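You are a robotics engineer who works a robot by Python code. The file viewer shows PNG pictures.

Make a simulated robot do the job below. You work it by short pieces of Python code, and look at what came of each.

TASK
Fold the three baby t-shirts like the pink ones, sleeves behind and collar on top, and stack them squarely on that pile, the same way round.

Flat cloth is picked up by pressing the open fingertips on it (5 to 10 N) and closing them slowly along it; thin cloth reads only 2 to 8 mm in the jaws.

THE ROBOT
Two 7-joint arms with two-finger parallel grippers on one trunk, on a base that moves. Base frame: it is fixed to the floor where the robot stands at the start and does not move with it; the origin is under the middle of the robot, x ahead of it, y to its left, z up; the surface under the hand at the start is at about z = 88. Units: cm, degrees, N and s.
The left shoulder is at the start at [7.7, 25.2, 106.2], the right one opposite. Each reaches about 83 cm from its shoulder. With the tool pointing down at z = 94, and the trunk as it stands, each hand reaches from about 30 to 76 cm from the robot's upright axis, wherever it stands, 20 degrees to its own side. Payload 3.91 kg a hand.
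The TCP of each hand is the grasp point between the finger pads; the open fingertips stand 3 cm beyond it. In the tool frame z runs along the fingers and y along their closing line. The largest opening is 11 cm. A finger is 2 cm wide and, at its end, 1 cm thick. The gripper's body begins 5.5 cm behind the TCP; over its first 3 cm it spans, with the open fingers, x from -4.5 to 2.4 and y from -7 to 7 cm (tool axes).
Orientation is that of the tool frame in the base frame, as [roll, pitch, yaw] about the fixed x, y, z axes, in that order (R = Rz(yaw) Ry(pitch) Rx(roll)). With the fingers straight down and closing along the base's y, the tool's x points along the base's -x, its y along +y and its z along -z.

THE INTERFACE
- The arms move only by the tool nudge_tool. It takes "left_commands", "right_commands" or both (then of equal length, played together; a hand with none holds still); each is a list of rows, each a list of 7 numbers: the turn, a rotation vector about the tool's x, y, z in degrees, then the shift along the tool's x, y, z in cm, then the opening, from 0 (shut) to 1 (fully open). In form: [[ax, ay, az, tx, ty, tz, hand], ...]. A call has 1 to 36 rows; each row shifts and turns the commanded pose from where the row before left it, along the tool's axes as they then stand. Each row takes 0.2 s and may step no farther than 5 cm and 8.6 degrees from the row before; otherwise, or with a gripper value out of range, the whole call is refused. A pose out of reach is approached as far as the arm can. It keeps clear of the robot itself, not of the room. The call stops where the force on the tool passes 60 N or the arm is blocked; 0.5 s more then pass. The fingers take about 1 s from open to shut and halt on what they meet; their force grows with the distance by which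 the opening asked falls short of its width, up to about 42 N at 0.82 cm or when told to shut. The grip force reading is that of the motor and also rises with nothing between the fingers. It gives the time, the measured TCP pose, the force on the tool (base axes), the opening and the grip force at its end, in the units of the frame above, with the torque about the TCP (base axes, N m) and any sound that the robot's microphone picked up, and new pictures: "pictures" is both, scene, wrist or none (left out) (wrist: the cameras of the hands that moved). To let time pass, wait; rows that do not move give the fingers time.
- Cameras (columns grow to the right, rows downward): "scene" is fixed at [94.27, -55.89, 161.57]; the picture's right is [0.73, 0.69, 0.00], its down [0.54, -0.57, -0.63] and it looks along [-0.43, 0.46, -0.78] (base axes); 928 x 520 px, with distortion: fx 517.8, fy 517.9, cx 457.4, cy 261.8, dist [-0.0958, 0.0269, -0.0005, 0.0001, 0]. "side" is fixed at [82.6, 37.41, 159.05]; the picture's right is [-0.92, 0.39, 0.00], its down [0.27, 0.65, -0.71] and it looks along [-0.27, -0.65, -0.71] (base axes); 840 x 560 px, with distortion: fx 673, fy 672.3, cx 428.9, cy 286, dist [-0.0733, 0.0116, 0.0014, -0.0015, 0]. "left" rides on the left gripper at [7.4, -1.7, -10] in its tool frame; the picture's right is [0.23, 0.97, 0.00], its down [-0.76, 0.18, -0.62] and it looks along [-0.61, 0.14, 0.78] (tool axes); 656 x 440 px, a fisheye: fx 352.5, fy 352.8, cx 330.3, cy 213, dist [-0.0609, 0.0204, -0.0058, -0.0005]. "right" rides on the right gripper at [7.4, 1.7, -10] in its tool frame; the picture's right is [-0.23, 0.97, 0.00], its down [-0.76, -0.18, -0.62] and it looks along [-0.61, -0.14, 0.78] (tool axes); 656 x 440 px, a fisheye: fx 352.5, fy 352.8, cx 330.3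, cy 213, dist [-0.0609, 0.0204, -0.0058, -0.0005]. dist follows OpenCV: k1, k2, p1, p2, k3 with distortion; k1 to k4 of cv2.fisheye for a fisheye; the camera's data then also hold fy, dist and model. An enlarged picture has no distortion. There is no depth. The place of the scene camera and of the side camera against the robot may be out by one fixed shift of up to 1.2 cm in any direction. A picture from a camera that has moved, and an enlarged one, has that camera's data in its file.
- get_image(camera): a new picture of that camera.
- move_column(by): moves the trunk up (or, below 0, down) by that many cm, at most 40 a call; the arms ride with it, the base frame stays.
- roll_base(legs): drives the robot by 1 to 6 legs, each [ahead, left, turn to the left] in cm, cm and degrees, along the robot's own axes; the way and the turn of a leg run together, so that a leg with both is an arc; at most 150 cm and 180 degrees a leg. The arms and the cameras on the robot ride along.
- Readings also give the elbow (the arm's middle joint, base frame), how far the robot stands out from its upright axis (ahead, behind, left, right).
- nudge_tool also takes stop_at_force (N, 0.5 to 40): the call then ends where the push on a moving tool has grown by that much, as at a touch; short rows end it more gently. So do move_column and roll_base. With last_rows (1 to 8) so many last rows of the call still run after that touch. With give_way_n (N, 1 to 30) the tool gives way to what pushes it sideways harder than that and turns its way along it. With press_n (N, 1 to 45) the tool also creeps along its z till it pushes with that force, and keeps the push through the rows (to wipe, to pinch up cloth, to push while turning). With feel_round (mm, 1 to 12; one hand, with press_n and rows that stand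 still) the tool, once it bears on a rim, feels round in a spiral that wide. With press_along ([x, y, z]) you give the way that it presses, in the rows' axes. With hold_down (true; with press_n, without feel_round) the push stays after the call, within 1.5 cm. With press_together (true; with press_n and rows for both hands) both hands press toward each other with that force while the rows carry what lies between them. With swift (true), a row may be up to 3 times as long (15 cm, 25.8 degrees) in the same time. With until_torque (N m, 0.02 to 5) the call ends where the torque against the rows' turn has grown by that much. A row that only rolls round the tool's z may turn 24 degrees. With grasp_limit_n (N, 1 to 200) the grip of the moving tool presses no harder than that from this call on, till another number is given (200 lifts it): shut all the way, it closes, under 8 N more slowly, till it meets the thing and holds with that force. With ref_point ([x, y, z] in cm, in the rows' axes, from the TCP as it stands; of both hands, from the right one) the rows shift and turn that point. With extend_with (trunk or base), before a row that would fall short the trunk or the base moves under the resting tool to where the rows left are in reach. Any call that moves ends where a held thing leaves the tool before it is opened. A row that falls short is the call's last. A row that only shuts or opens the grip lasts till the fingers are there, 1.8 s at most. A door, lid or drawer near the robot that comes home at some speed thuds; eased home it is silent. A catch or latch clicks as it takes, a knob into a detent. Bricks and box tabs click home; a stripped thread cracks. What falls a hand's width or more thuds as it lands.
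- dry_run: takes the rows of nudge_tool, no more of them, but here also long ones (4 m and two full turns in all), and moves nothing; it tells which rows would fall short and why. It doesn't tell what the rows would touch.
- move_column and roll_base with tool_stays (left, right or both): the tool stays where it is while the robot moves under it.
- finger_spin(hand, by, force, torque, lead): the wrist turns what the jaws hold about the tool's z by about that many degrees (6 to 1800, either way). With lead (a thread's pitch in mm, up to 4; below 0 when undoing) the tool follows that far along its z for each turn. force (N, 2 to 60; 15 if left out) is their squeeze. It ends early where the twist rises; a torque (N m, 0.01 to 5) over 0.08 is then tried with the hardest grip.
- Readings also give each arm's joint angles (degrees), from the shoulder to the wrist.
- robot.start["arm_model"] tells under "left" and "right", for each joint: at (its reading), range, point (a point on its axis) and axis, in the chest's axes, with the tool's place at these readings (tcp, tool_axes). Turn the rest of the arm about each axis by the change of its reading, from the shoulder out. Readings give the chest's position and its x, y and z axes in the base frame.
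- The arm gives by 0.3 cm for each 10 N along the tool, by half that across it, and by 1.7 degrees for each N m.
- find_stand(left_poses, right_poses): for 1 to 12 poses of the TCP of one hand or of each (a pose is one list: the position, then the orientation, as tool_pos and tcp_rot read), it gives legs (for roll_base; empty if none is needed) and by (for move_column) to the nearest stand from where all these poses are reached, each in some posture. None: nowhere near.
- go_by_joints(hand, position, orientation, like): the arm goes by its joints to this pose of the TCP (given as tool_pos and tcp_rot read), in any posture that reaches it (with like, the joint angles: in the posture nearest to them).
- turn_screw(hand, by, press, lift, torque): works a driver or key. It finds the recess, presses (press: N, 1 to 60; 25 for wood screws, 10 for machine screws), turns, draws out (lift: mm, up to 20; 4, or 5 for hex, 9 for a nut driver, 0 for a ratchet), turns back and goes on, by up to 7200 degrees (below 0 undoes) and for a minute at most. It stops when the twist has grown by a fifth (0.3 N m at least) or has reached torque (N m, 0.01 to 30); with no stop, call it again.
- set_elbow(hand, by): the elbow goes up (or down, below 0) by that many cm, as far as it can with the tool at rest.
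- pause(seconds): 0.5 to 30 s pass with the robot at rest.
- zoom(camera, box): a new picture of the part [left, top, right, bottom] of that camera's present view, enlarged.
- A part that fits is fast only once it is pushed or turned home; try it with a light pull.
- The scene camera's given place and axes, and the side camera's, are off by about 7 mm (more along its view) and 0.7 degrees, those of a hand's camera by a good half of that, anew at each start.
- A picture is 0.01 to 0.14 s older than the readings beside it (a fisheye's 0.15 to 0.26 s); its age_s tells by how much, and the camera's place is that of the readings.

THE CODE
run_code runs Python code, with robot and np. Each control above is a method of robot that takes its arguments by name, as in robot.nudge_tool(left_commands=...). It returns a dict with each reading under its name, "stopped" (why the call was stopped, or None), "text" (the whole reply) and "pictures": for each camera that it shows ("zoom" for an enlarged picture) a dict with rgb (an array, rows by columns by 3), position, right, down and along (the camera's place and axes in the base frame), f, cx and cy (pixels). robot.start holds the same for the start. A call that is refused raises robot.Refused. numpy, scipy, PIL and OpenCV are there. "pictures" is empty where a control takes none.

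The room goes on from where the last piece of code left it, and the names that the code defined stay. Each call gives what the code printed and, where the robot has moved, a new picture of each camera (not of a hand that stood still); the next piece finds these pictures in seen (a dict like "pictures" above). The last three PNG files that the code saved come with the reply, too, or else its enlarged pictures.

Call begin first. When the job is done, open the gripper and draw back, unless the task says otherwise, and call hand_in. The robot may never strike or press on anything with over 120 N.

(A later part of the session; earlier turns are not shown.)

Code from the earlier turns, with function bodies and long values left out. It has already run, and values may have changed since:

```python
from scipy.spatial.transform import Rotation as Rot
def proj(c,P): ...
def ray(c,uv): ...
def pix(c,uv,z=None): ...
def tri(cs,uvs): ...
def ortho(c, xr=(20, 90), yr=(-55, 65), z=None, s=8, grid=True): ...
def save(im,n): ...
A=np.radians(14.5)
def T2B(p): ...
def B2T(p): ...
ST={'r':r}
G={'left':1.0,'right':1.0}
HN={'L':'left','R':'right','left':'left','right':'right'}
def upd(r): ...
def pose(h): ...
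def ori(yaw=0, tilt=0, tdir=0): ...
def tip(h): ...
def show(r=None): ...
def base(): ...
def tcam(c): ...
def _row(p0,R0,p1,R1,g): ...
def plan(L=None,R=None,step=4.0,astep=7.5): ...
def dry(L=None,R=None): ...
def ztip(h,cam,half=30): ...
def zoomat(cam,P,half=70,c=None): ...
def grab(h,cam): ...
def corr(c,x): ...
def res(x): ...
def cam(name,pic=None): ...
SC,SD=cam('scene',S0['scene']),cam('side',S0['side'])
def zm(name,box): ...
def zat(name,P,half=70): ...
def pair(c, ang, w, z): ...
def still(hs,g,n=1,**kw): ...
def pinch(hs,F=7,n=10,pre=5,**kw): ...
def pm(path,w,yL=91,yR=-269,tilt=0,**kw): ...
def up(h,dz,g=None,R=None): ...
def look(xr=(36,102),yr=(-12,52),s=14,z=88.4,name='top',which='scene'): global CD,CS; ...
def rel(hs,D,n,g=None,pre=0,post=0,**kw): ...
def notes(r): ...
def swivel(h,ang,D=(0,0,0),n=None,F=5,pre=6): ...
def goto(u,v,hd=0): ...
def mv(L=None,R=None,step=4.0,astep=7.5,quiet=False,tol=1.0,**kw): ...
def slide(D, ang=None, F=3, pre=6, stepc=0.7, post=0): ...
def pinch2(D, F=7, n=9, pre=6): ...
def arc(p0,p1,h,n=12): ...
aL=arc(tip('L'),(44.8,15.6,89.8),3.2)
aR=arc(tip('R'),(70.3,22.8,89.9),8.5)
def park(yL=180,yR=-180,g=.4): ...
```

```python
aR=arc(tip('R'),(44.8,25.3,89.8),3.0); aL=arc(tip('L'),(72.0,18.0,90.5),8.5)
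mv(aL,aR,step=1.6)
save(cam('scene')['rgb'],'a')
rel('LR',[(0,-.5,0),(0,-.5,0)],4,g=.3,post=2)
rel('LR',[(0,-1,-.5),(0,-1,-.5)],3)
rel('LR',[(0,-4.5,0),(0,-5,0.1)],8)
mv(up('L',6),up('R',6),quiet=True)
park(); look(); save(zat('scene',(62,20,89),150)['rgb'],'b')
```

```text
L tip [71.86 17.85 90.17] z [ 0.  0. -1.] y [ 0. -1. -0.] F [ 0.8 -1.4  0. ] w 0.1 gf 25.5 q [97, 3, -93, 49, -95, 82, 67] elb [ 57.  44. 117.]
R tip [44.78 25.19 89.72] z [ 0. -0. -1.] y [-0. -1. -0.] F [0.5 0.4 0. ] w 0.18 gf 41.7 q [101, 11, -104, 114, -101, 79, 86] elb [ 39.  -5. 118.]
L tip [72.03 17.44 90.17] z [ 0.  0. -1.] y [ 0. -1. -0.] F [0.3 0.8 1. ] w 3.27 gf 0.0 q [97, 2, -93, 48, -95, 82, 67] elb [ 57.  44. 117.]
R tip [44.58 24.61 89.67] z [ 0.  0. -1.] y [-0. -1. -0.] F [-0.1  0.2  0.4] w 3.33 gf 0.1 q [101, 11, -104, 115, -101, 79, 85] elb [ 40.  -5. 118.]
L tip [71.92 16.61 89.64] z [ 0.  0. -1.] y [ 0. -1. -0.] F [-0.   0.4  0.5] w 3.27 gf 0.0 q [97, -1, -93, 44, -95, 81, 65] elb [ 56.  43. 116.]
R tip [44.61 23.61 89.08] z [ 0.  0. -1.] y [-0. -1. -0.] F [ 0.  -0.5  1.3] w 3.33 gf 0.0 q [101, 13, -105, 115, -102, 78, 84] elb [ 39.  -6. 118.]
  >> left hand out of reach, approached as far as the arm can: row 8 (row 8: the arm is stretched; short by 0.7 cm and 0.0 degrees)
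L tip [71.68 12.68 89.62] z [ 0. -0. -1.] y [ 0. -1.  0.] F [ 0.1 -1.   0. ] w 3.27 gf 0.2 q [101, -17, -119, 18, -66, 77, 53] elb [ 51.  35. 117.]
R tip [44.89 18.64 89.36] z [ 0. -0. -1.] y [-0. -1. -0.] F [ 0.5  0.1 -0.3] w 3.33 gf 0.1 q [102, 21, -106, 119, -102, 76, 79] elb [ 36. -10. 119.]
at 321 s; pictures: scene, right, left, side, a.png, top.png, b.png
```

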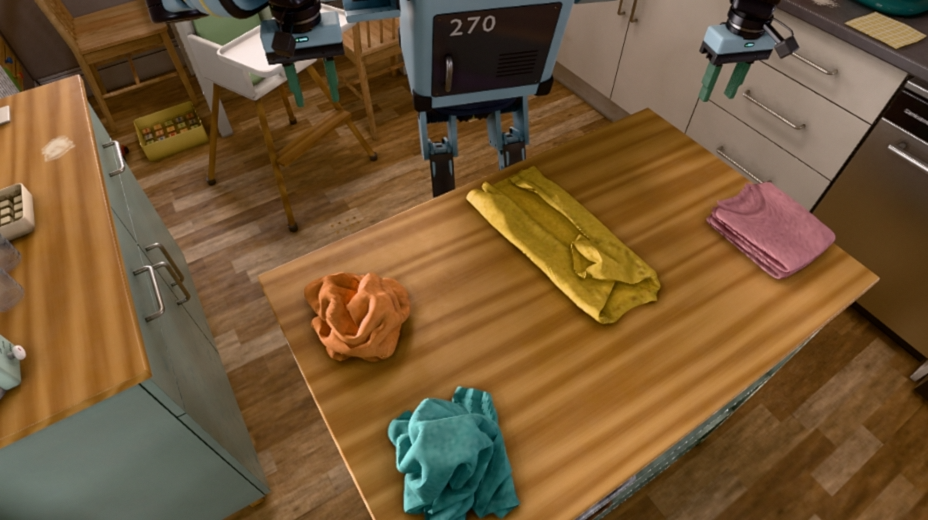

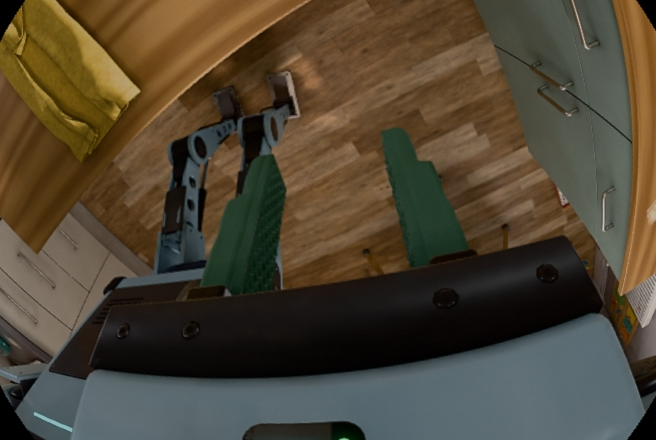

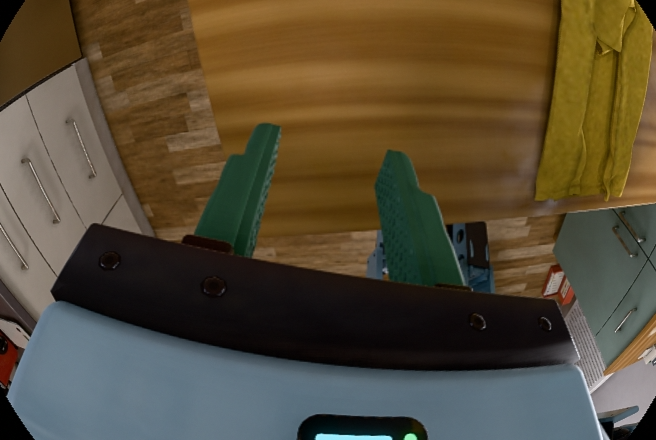

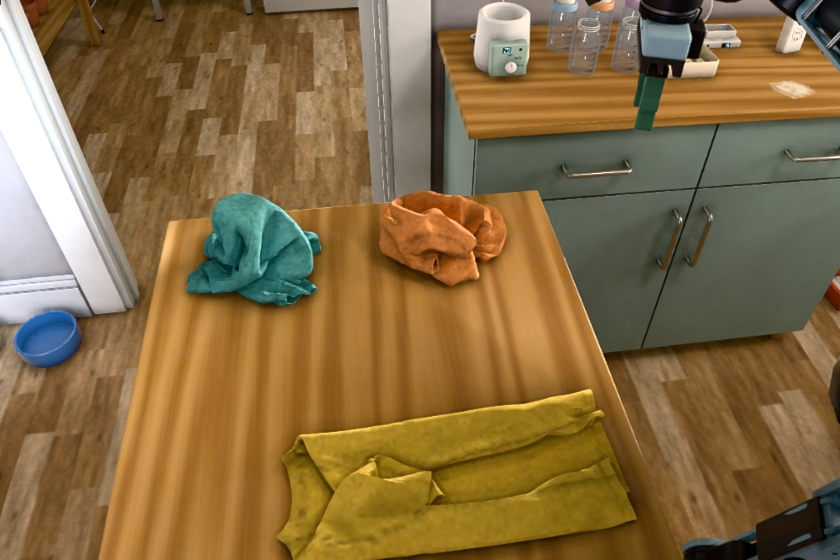

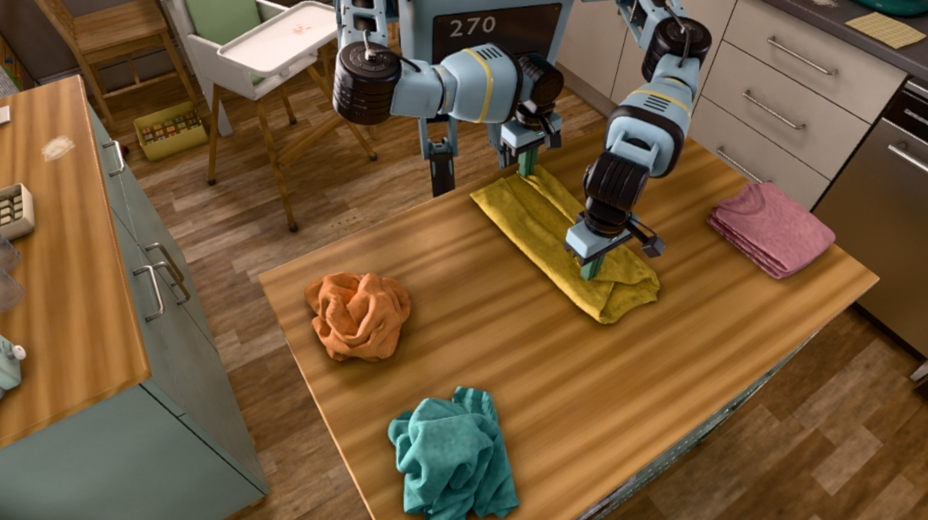

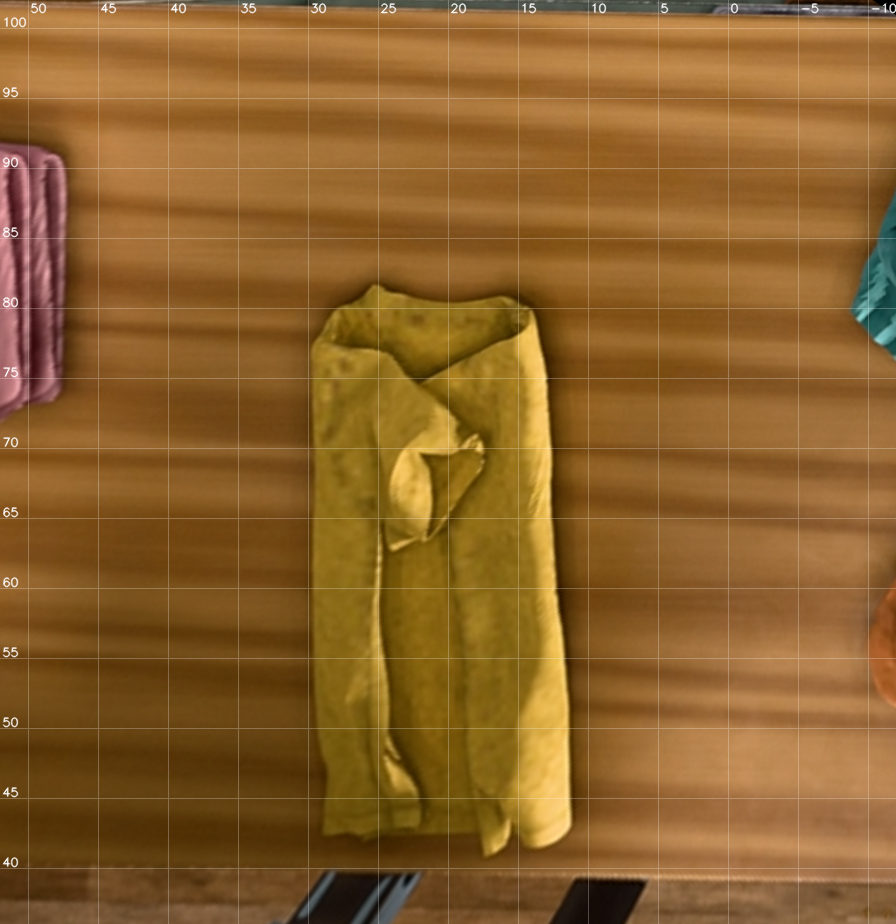

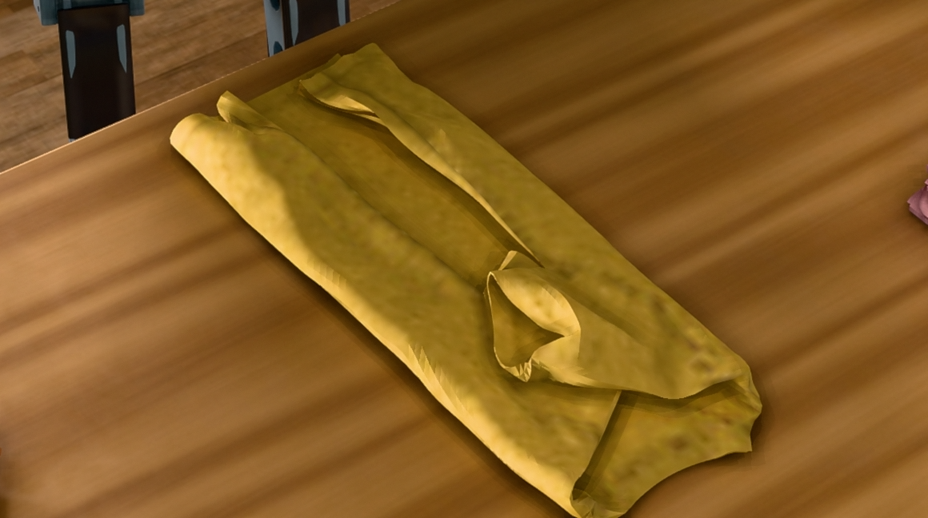

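```python
goto(14,22,0)
mv(L=[((55,34,98),ori(90),.6),((55,28,91),),((55,27.6,89.1),)],step=3,quiet=True)
mv(L=((55,21,89.05),),step=.8); mv(L=up('L',4),quiet=True)
mv(L=[((68,27,93),ori(110),.3),((68,26.5,89.9),)],step=3,quiet=True)
mv(L=((66.8,16.5,89.75),),step=.8); mv(L=up('L',5),quiet=True)
mv(L=((60,40,102),),quiet=True)
mv(R=[((48,6,98),ori(-90),.25),((45.5,14.2,92),),((45.5,14.2,89.0),)],step=2.5,quiet=True)
mv(R=((45.8,17.6,88.95),),step=.6); mv(R=up('R',5),quiet=True)
park(90,-180); look(); save(zat('scene',(62,20,89),150)['rgb'],'b')
```

```text
base(T) [13.9 22.2] head 0.2 chest [ 15.4  22.  122.8] [0.9314, -0.2363, -0.2768] trunk [-47.6, 3.9] out [48.6, 28.0, 62.5, 64.0]
L tip [55.11 21.04 89.08] z [-0. -0. -1.] y [-1.  0.  0.] F [0.5 0.9 0.1] w 6.57 gf 0.1 q [111, 7, -115, 96, -87, 66, -3] elb [ 51.  49. 124.]
R tip [ 46.93 -14.2  114.05] z [ 0.  0. -1.] y [-0.01 -1.   -0.  ] F [0.4 0.9 0.2] w 4.45 gf 0.2 q [127, 78, -85, 126, -71, 108, 52] elb [ 27. -35. 126.]
L tip [66.7  16.46 89.76] z [-0.  0. -1.] y [-0.94 -0.34 -0.  ] F [0.  0.2 0.5] w 3.3 gf 0.0 q [105, -7, -111, 56, -79, 73, -9] elb [ 50.  41. 120.]
R tip [ 46.93 -14.22 114.04] z [ 0.  0. -1.] y [-0.01 -1.   -0.  ] F [ 0.9  0.2 -0.4] w 4.45 gf 0.1 q [127, 78, -85, 126, -71, 108, 52] elb [ 27. -35. 126.]
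L tip [ 59.91  40.04 102.05] z [-0.  0. -1.] y [-0.94 -0.34 -0.  ] F [ 0.7 -0.7 -0.3] w 3.3 gf 0.1 q [126, 38, -112, 106, -77, 77, -6] elb [ 44.  65. 131.]
R tip [45.81 17.68 88.93] z [ 0. -0. -1.] y [1. 0. 0.] F [-0.5 -0.1 -0.1] w 2.79 gf 0.1 q [96, 22, -101, 121, -106, 82, 11] elb [ 49. -13. 116.]
at 351 s; pictures: scene, right, left, side, top.png, b.png
```

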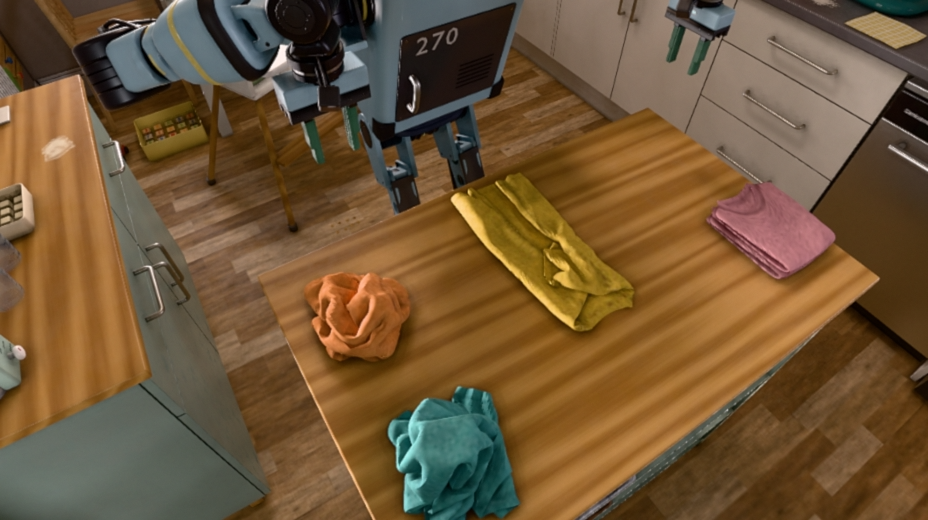

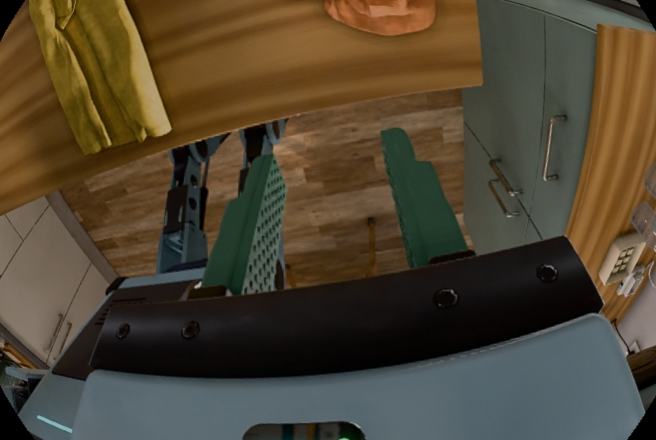

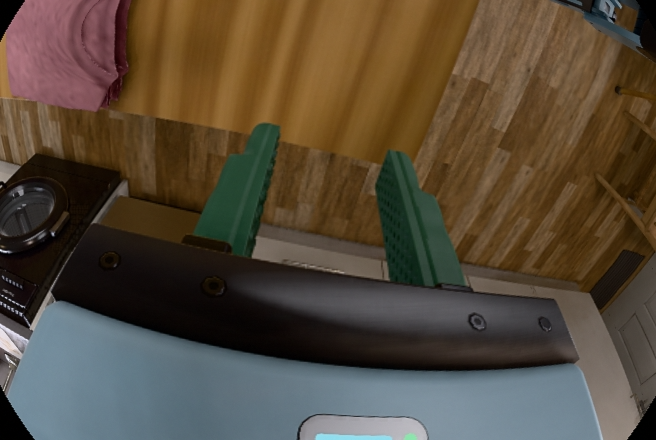

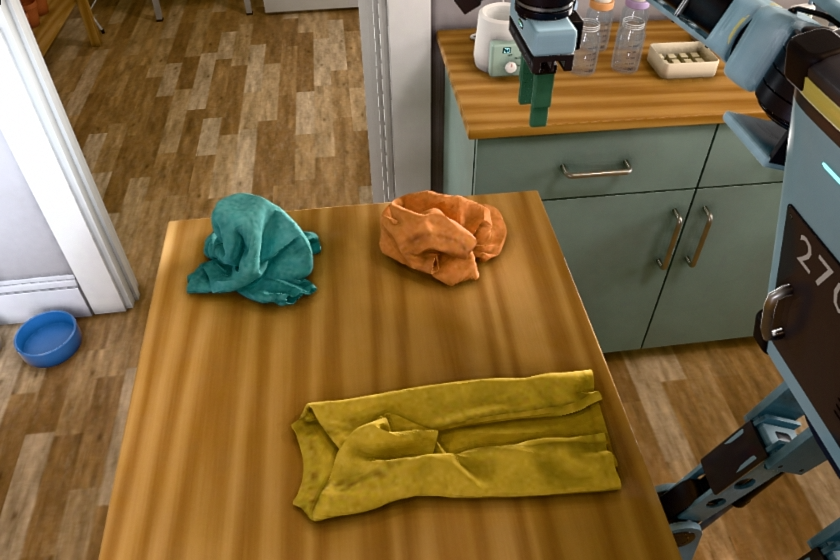

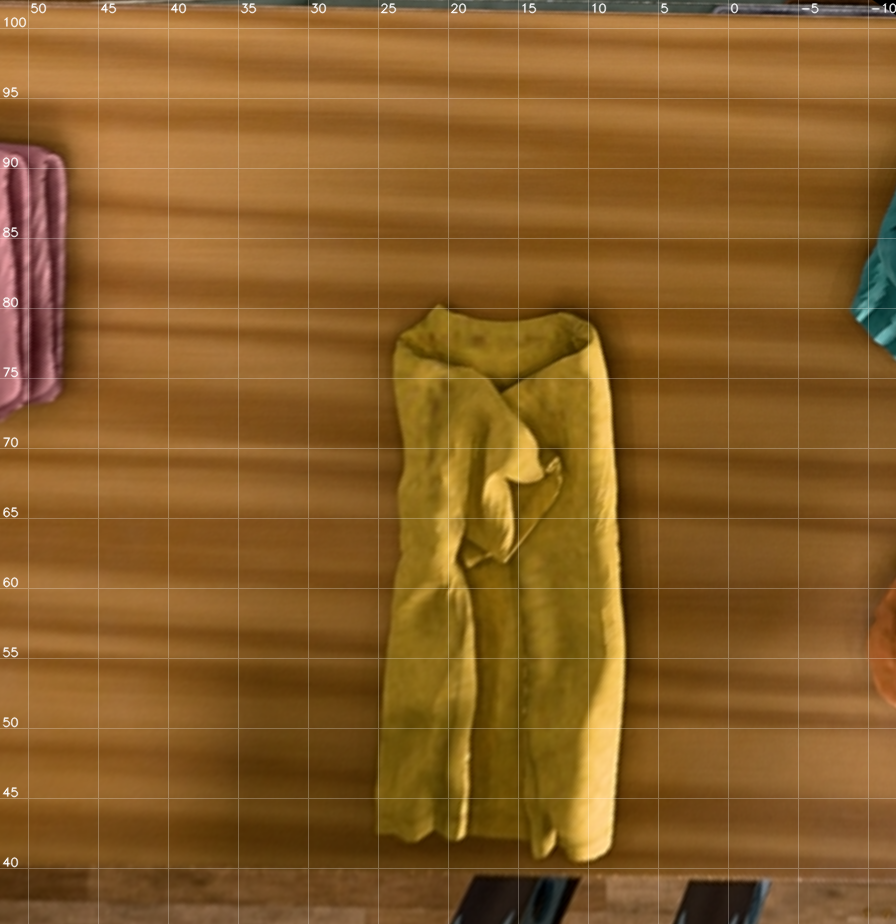

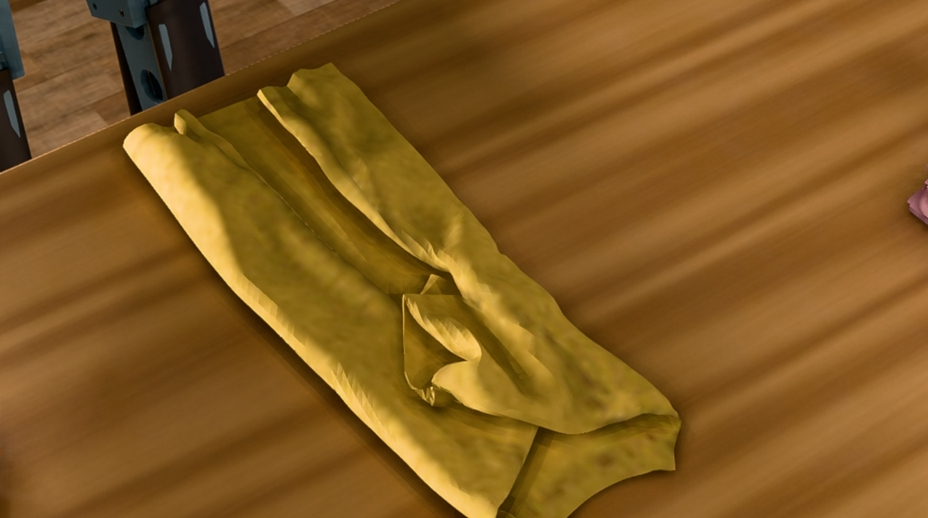

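```python
mv(L=[((56,42,102),ori(200),1),((60,36,95),ori(270,25,-90))],quiet=True)
a=cam('left'); z=zat('left',(62,18,89),200); save(z['rgb'][::-1,::-1],'a')
save(zat('side',(62,16,89),190)['rgb'],'b')
```

```text
at 357 s; pictures: scene, left, side, a.png, b.png
```

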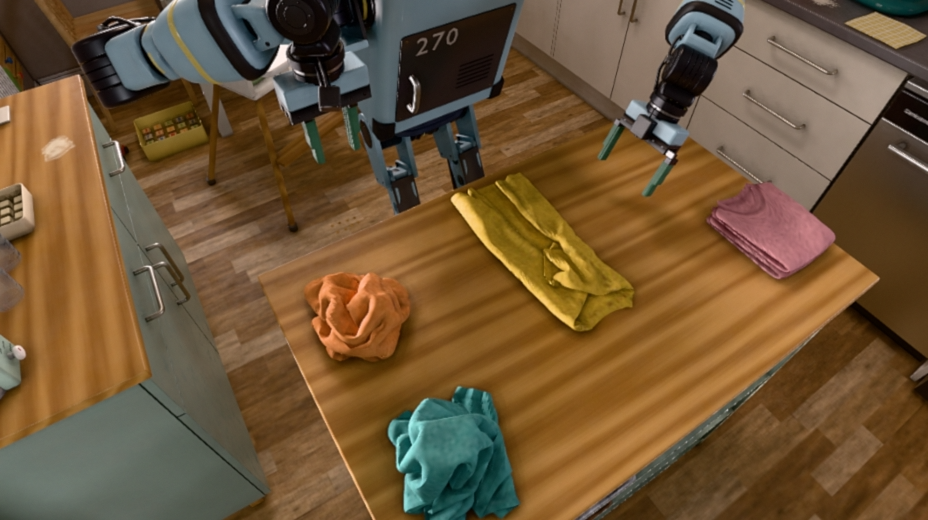

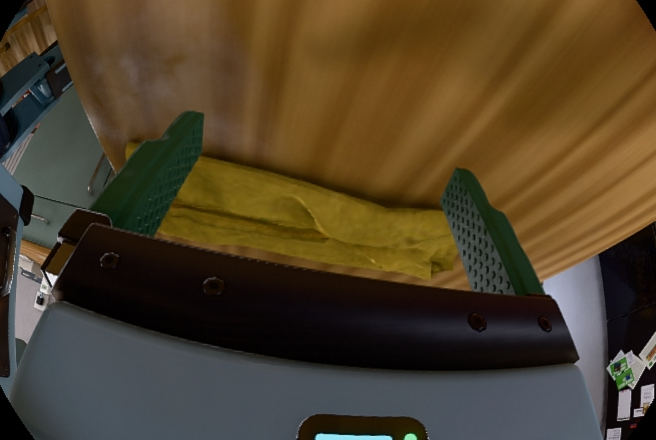

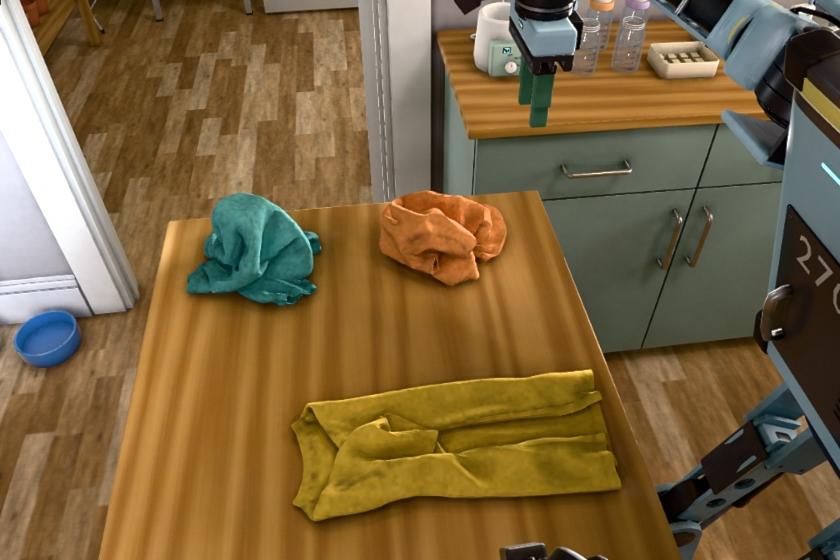

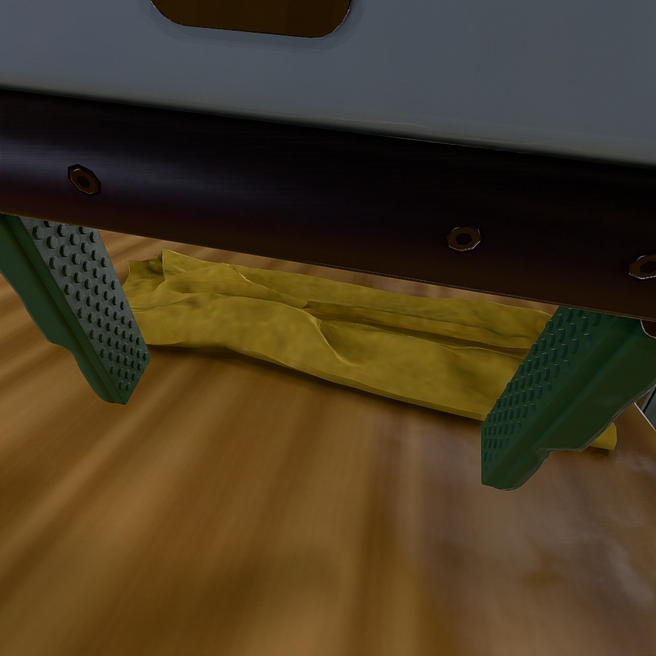

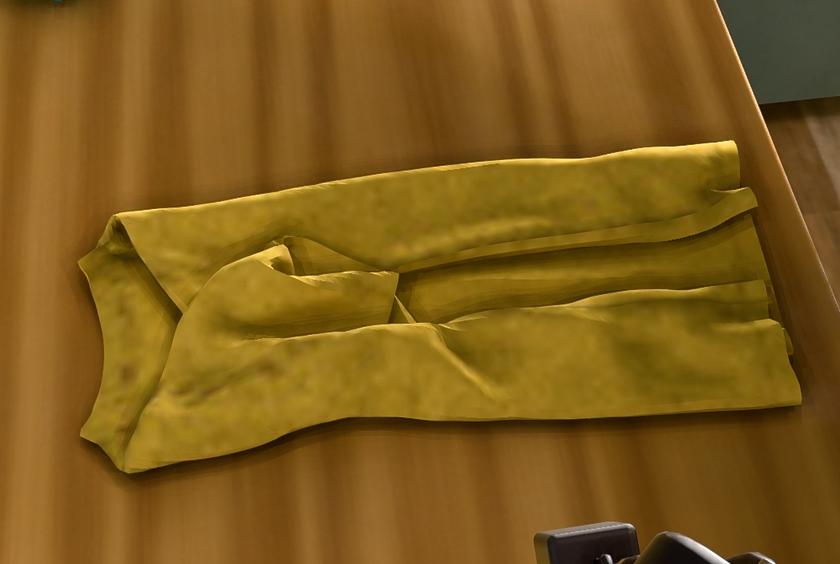

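```python
def spread(h,c,yaw,w0,w1,shift=(0,0),F=4,z0=90.0):
    mv(**{h:[((*c,96),ori(yaw),w0/11),((*c,z0),)]},step=3,quiet=True)
    hh=HN[h]; n=6; s=pose(hh)[1].T@np.array([*shift,0.])/n
    rows=[[0,0,0,0,0,0,w0/11]]*9+[[0,0,0,*map(float,s),(w0+(w1-w0)*(i+1)/n)/11] for i in range(n)]+[[0,0,0,0,0,0,w1/11]]*2
    r=upd(robot.nudge_tool(**{hh+'_commands':rows},press_n=F)); G[hh]=w1/11; notes(r); show(r)
    mv(**{h:up(h,5)},quiet=True)
mv(L=((58,36,102),ori(200)),quiet=True)
goto(17,12,0)
spread('L',(65.5,16.3),180,9.0,11,(0,1))
park(180,-180); 
def look2(xr=(36,86),yr=(0,34),s=16,z=88.8,name='top'):
    ims=[]
    for nm,C in(('scene',SC),('side',SD)):
        P=np.array([[x,y,z] for x in xr for y in yr]); uv=proj(C,P); H,W=C['rgb'].shape[:2]
        b=[max(0,uv[:,0].min()),max(0,uv[:,1].min()),min(W,uv[:,0].max()),min(H,uv[:,1].max())]
        ims.append(ortho(zm(nm,b),xr,yr,z,s))
    save(np.hstack(ims),name)
look2()
```

```text
base(T) [17.  12.2] head 0.4 chest [ 18.5  11.9 122.7] [0.9321, -0.2376, -0.2734] trunk [-47.7, 3.8] out [53.0, 28.0, 48.2, 63.8]
L tip [65.38 17.04 88.55] z [-0. -0. -1.] y [-0. -1.  0.] F [-1.1  0.1  3.7] w 10.96 gf 0.1 q [110, 14, -117, 86, -84, 65, 70] elb [ 53.  42. 123.]
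R tip [ 49.83 -23.81 113.9 ] z [-0.01  0.   -1.  ] y [-0. -1. -0.] F [ 0.7 -0.   0.3] w 4.4 gf 0.1 q [125, 77, -83, 126, -71, 108, 53] elb [ 30. -45. 126.]
at 370 s; pictures: scene, right, left, side, top.png
```

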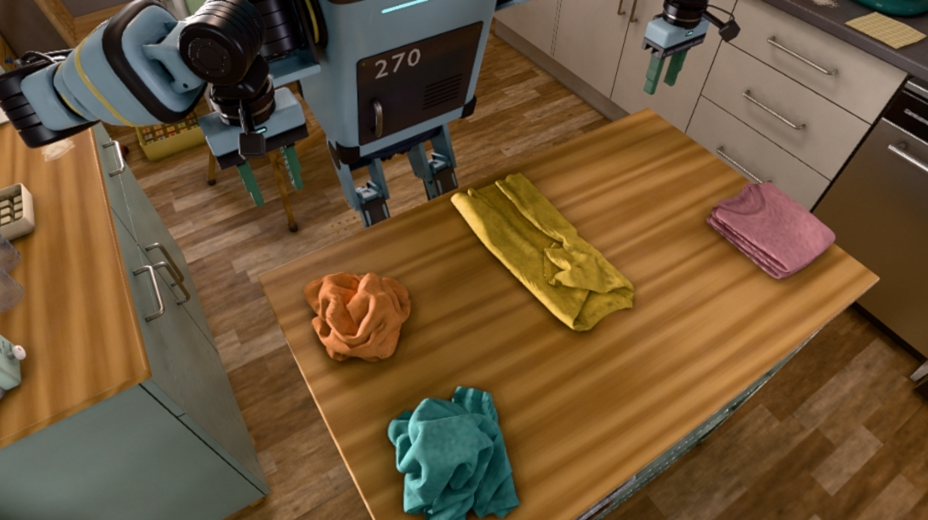

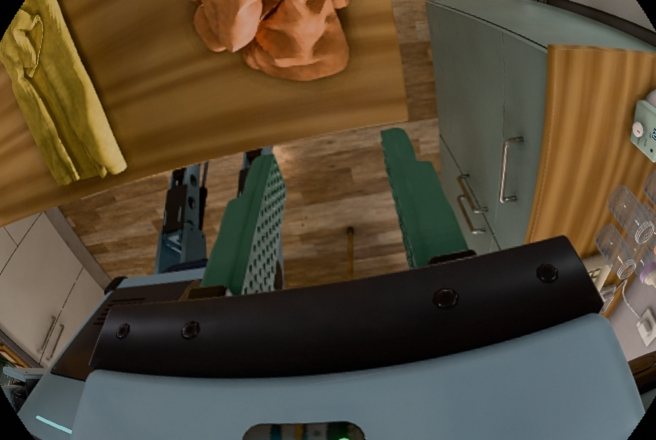

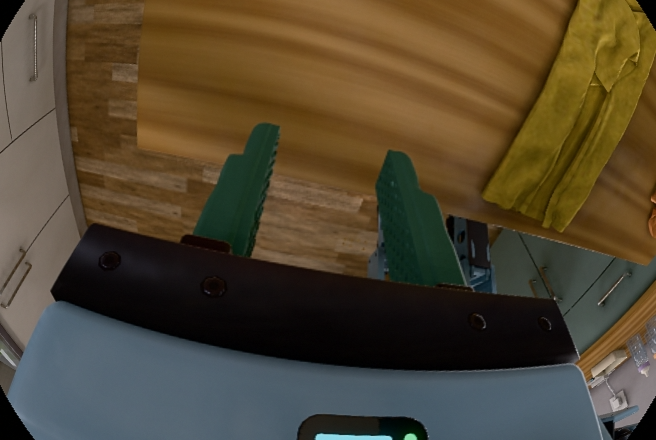

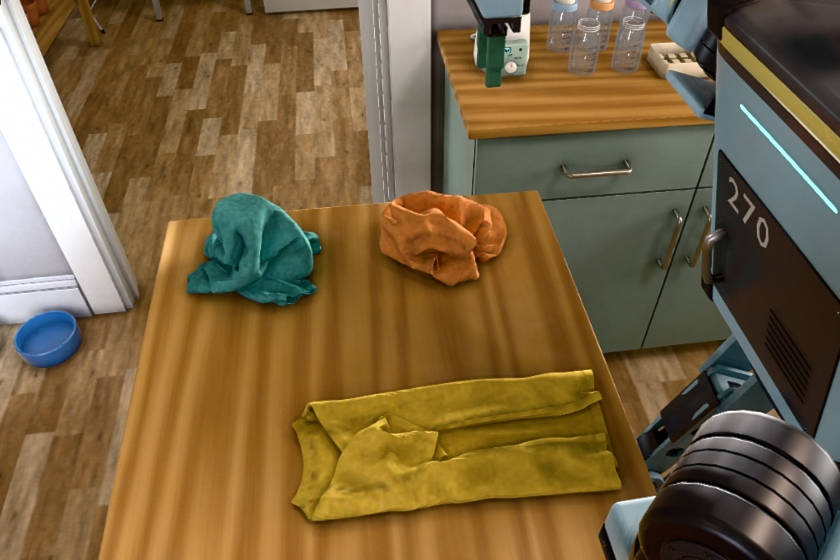

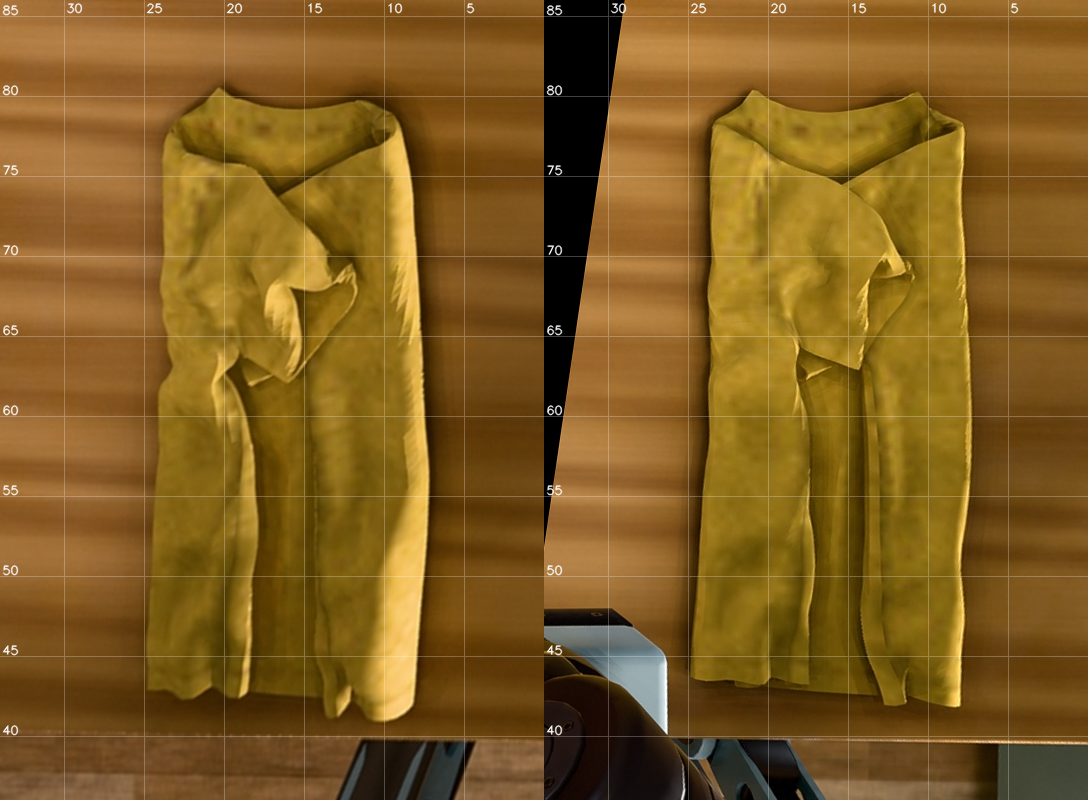

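```python
def oL(fw=0,lean=22): return Rot.from_euler('y',-fw,degrees=True).as_matrix()@ori(90,lean,-90)
def oR(fw=0,lean=22): return Rot.from_euler('y',-fw,degrees=True).as_matrix()@ori(-90,lean,90)
goto(17,16,0)
mv(L=[((66,36,102),oL(0,10),.27),((76.4,22.3,95),oL()),((76.4,22.3,90.2),)],R=[((66,-4,104),oR(0,10),.27),((76.6,9.3,95),oR()),((76.6,9.3,90.2),)],step=3)
save(np.hstack([cam('left')['rgb'],cam('right')['rgb']]),'a')
```

```text
base(T) [16.6 16.1] head 0.2 chest [ 18.2  16.3 122.9] [0.9325, -0.2377, -0.272] trunk [-47.7, 3.7] out [47.9, 28.0, 63.0, 63.8]
L tip [76.38 22.17 90.32] z [-0.   -0.37 -0.93] y [-1.  0. -0.] F [ 0.7  0.1 -0.6] w 3.03 gf 0.0 q [98, 17, -99, 58, -72, 63, -55] elb [ 52.  48. 118.]
R tip [76.49  9.25 90.03] z [-0.    0.37 -0.93] y [ 1.  0. -0.] F [ 0.1  0.7 -0.7] w 2.99 gf 0.0 q [91, 19, -84, 60, -85, 70, -53] elb [ 52. -17. 115.]
at 377 s; pictures: scene, right, left, side, a.png
```

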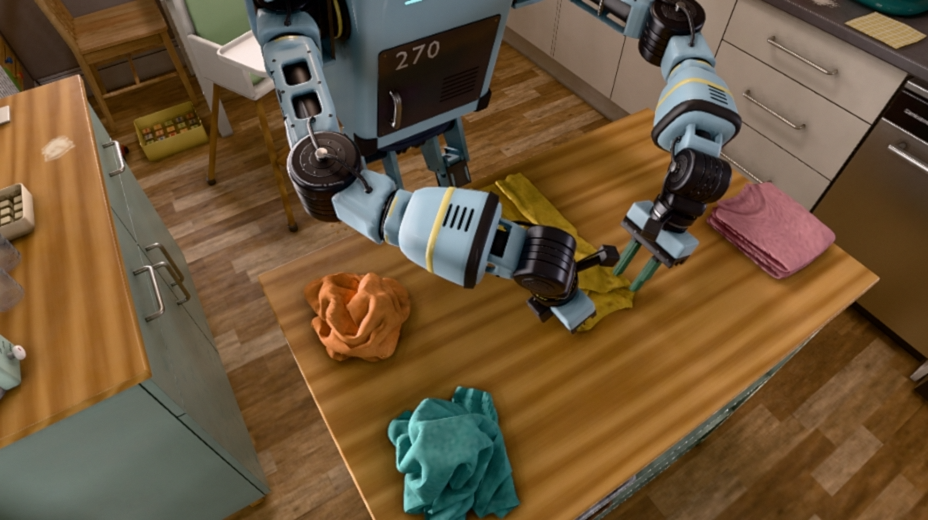

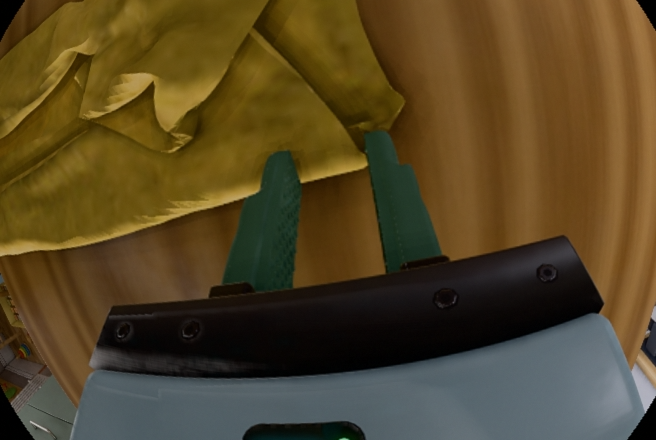

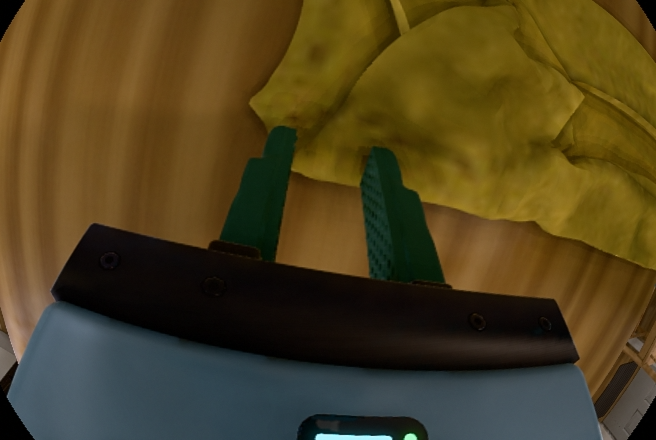

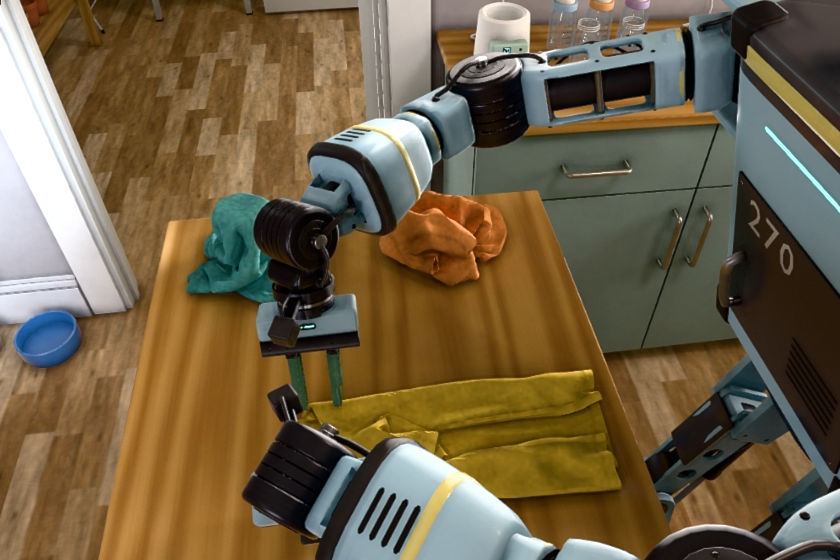

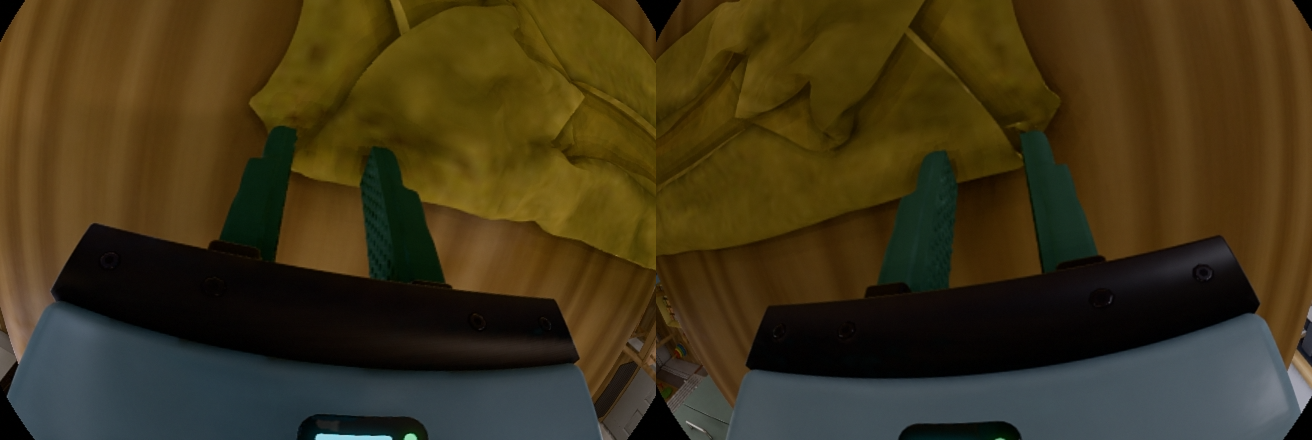

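```python
mv(L=((76.0,22.3,89.7),),R=((76.2,9.3,89.7),),step=1,quiet=True)
pinch2({'L':(-1.3,0),'R':(-1.3,0)},F=8,pre=8)
save(np.hstack([cam('left')['rgb'],cam('right')['rgb']]),'a')
tL,tR=tip('L'),tip('R')
aL=arc(tL,(47.2,tL[1]+.4,91),12,14); aR=arc(tR,(47.2,tR[1]+.4,91),12,14)
mv(aL[:7],aR[:7],step=1.8)
```

```text
L tip [74.93 21.89 88.69] z [ 0.   -0.38 -0.93] y [-1. -0. -0.] F [ 2.1 -0.1  6.9] w 0.53 gf 9.1 q [97, 18, -100, 63, -74, 60, -52] elb [ 52.  49. 117.]
R tip [75.04  9.93 88.62] z [ 0.01  0.38 -0.92] y [ 1. -0.  0.] F [ 1.6 -0.6  9.3] w 0.23 gf 28.8 q [89, 20, -85, 64, -87, 67, -50] elb [ 51. -18. 114.]
L tip [ 61.1   22.02 101.5 ] z [ 0.   -0.38 -0.93] y [-1. -0. -0.] F [-0.2 -0.1  0. ] w 0.49 gf 8.2 q [114, 35, -101, 108, -78, 62, -21] elb [ 49.  59. 126.]
R tip [ 61.07  10.09 101.52] z [ 0.    0.38 -0.93] y [ 1. -0.  0.] F [-0.1 -0.1 -0.8] w 0.23 gf 29.2 q [98, 36, -82, 108, -88, 74, -19] elb [ 49. -26. 119.]
at 386 s; pictures: scene, right, left, side, a.png
```

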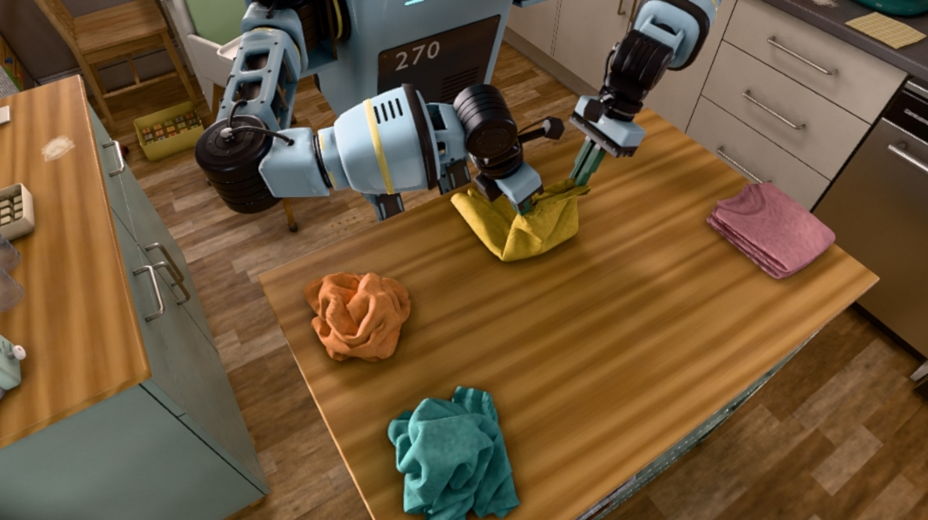

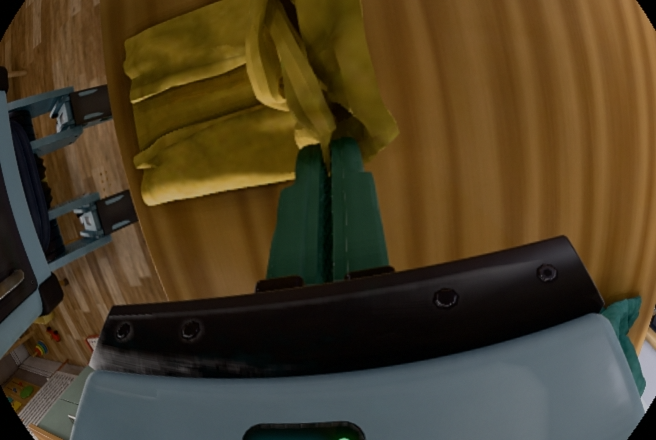

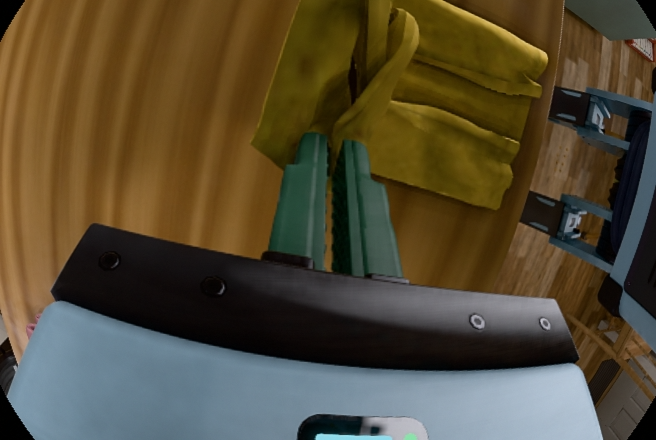

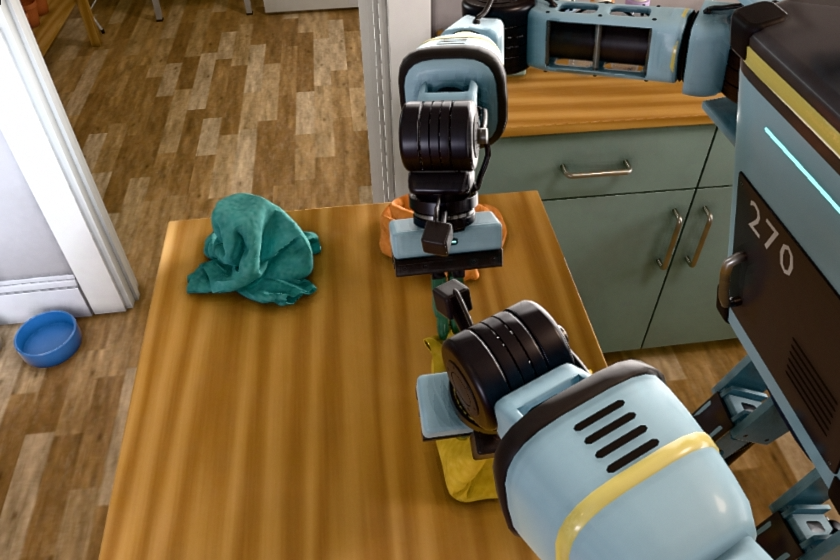

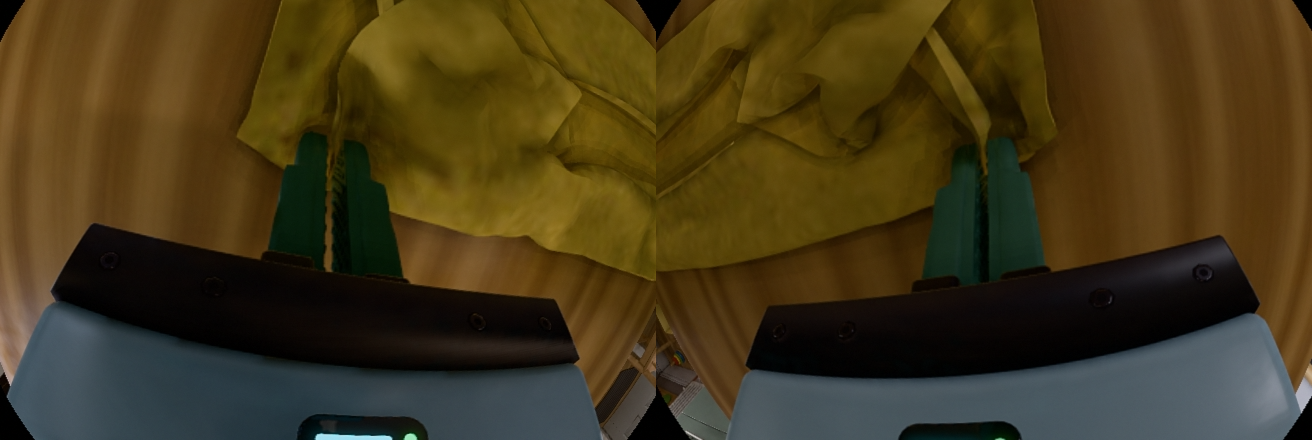

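```python
r=upd(robot.roll_base(legs=[[-15,0,0]],tool_stays='both')); notes(r); base()
WL=[(aL[7+i][0],oL(45*(i+1)/7)) for i in range(7)]; WR=[(aR[7+i][0],oR(45*(i+1)/7)) for i in range(7)]
mv(WL,WR,step=1.6,astep=4)
save(zat('scene',(52,16,90),110)['rgb'],'a')
```

```text
base(T) [ 2.  16.2] head -0.1 chest [  3.1  16.1 122.8] [0.9327, -0.2376, -0.2713] trunk [-47.7, 3.7] out [64.9, 28.0, 40.8, 41.4]
  >> right hand out of reach, approached as far as the arm can: row 14 (row 14: joint 5 at its end (1 is at the shoulder); short by 0.3 cm and 1.0 degrees)
L tip [47.15 22.44 91.17] z [ 0.65 -0.37 -0.67] y [-0.71  0.01 -0.7 ] F [-0.9  0.3 -0.5] w 0.49 gf 6.9 q [65, 41, -79, 127, -164, 66, -10] elb [ 26.  61. 105.]
R tip [47.29 10.35 91.15] z [ 0.64  0.37 -0.67] y [0.72 0.   0.69] F [ 0.  -0.1 -0.7] w 0.23 gf 28.7 q [68, 40, -81, 127, -164, 66, -8] elb [ 27. -28. 106.]
at 394 s; pictures: scene, right, left, side, a.png
```

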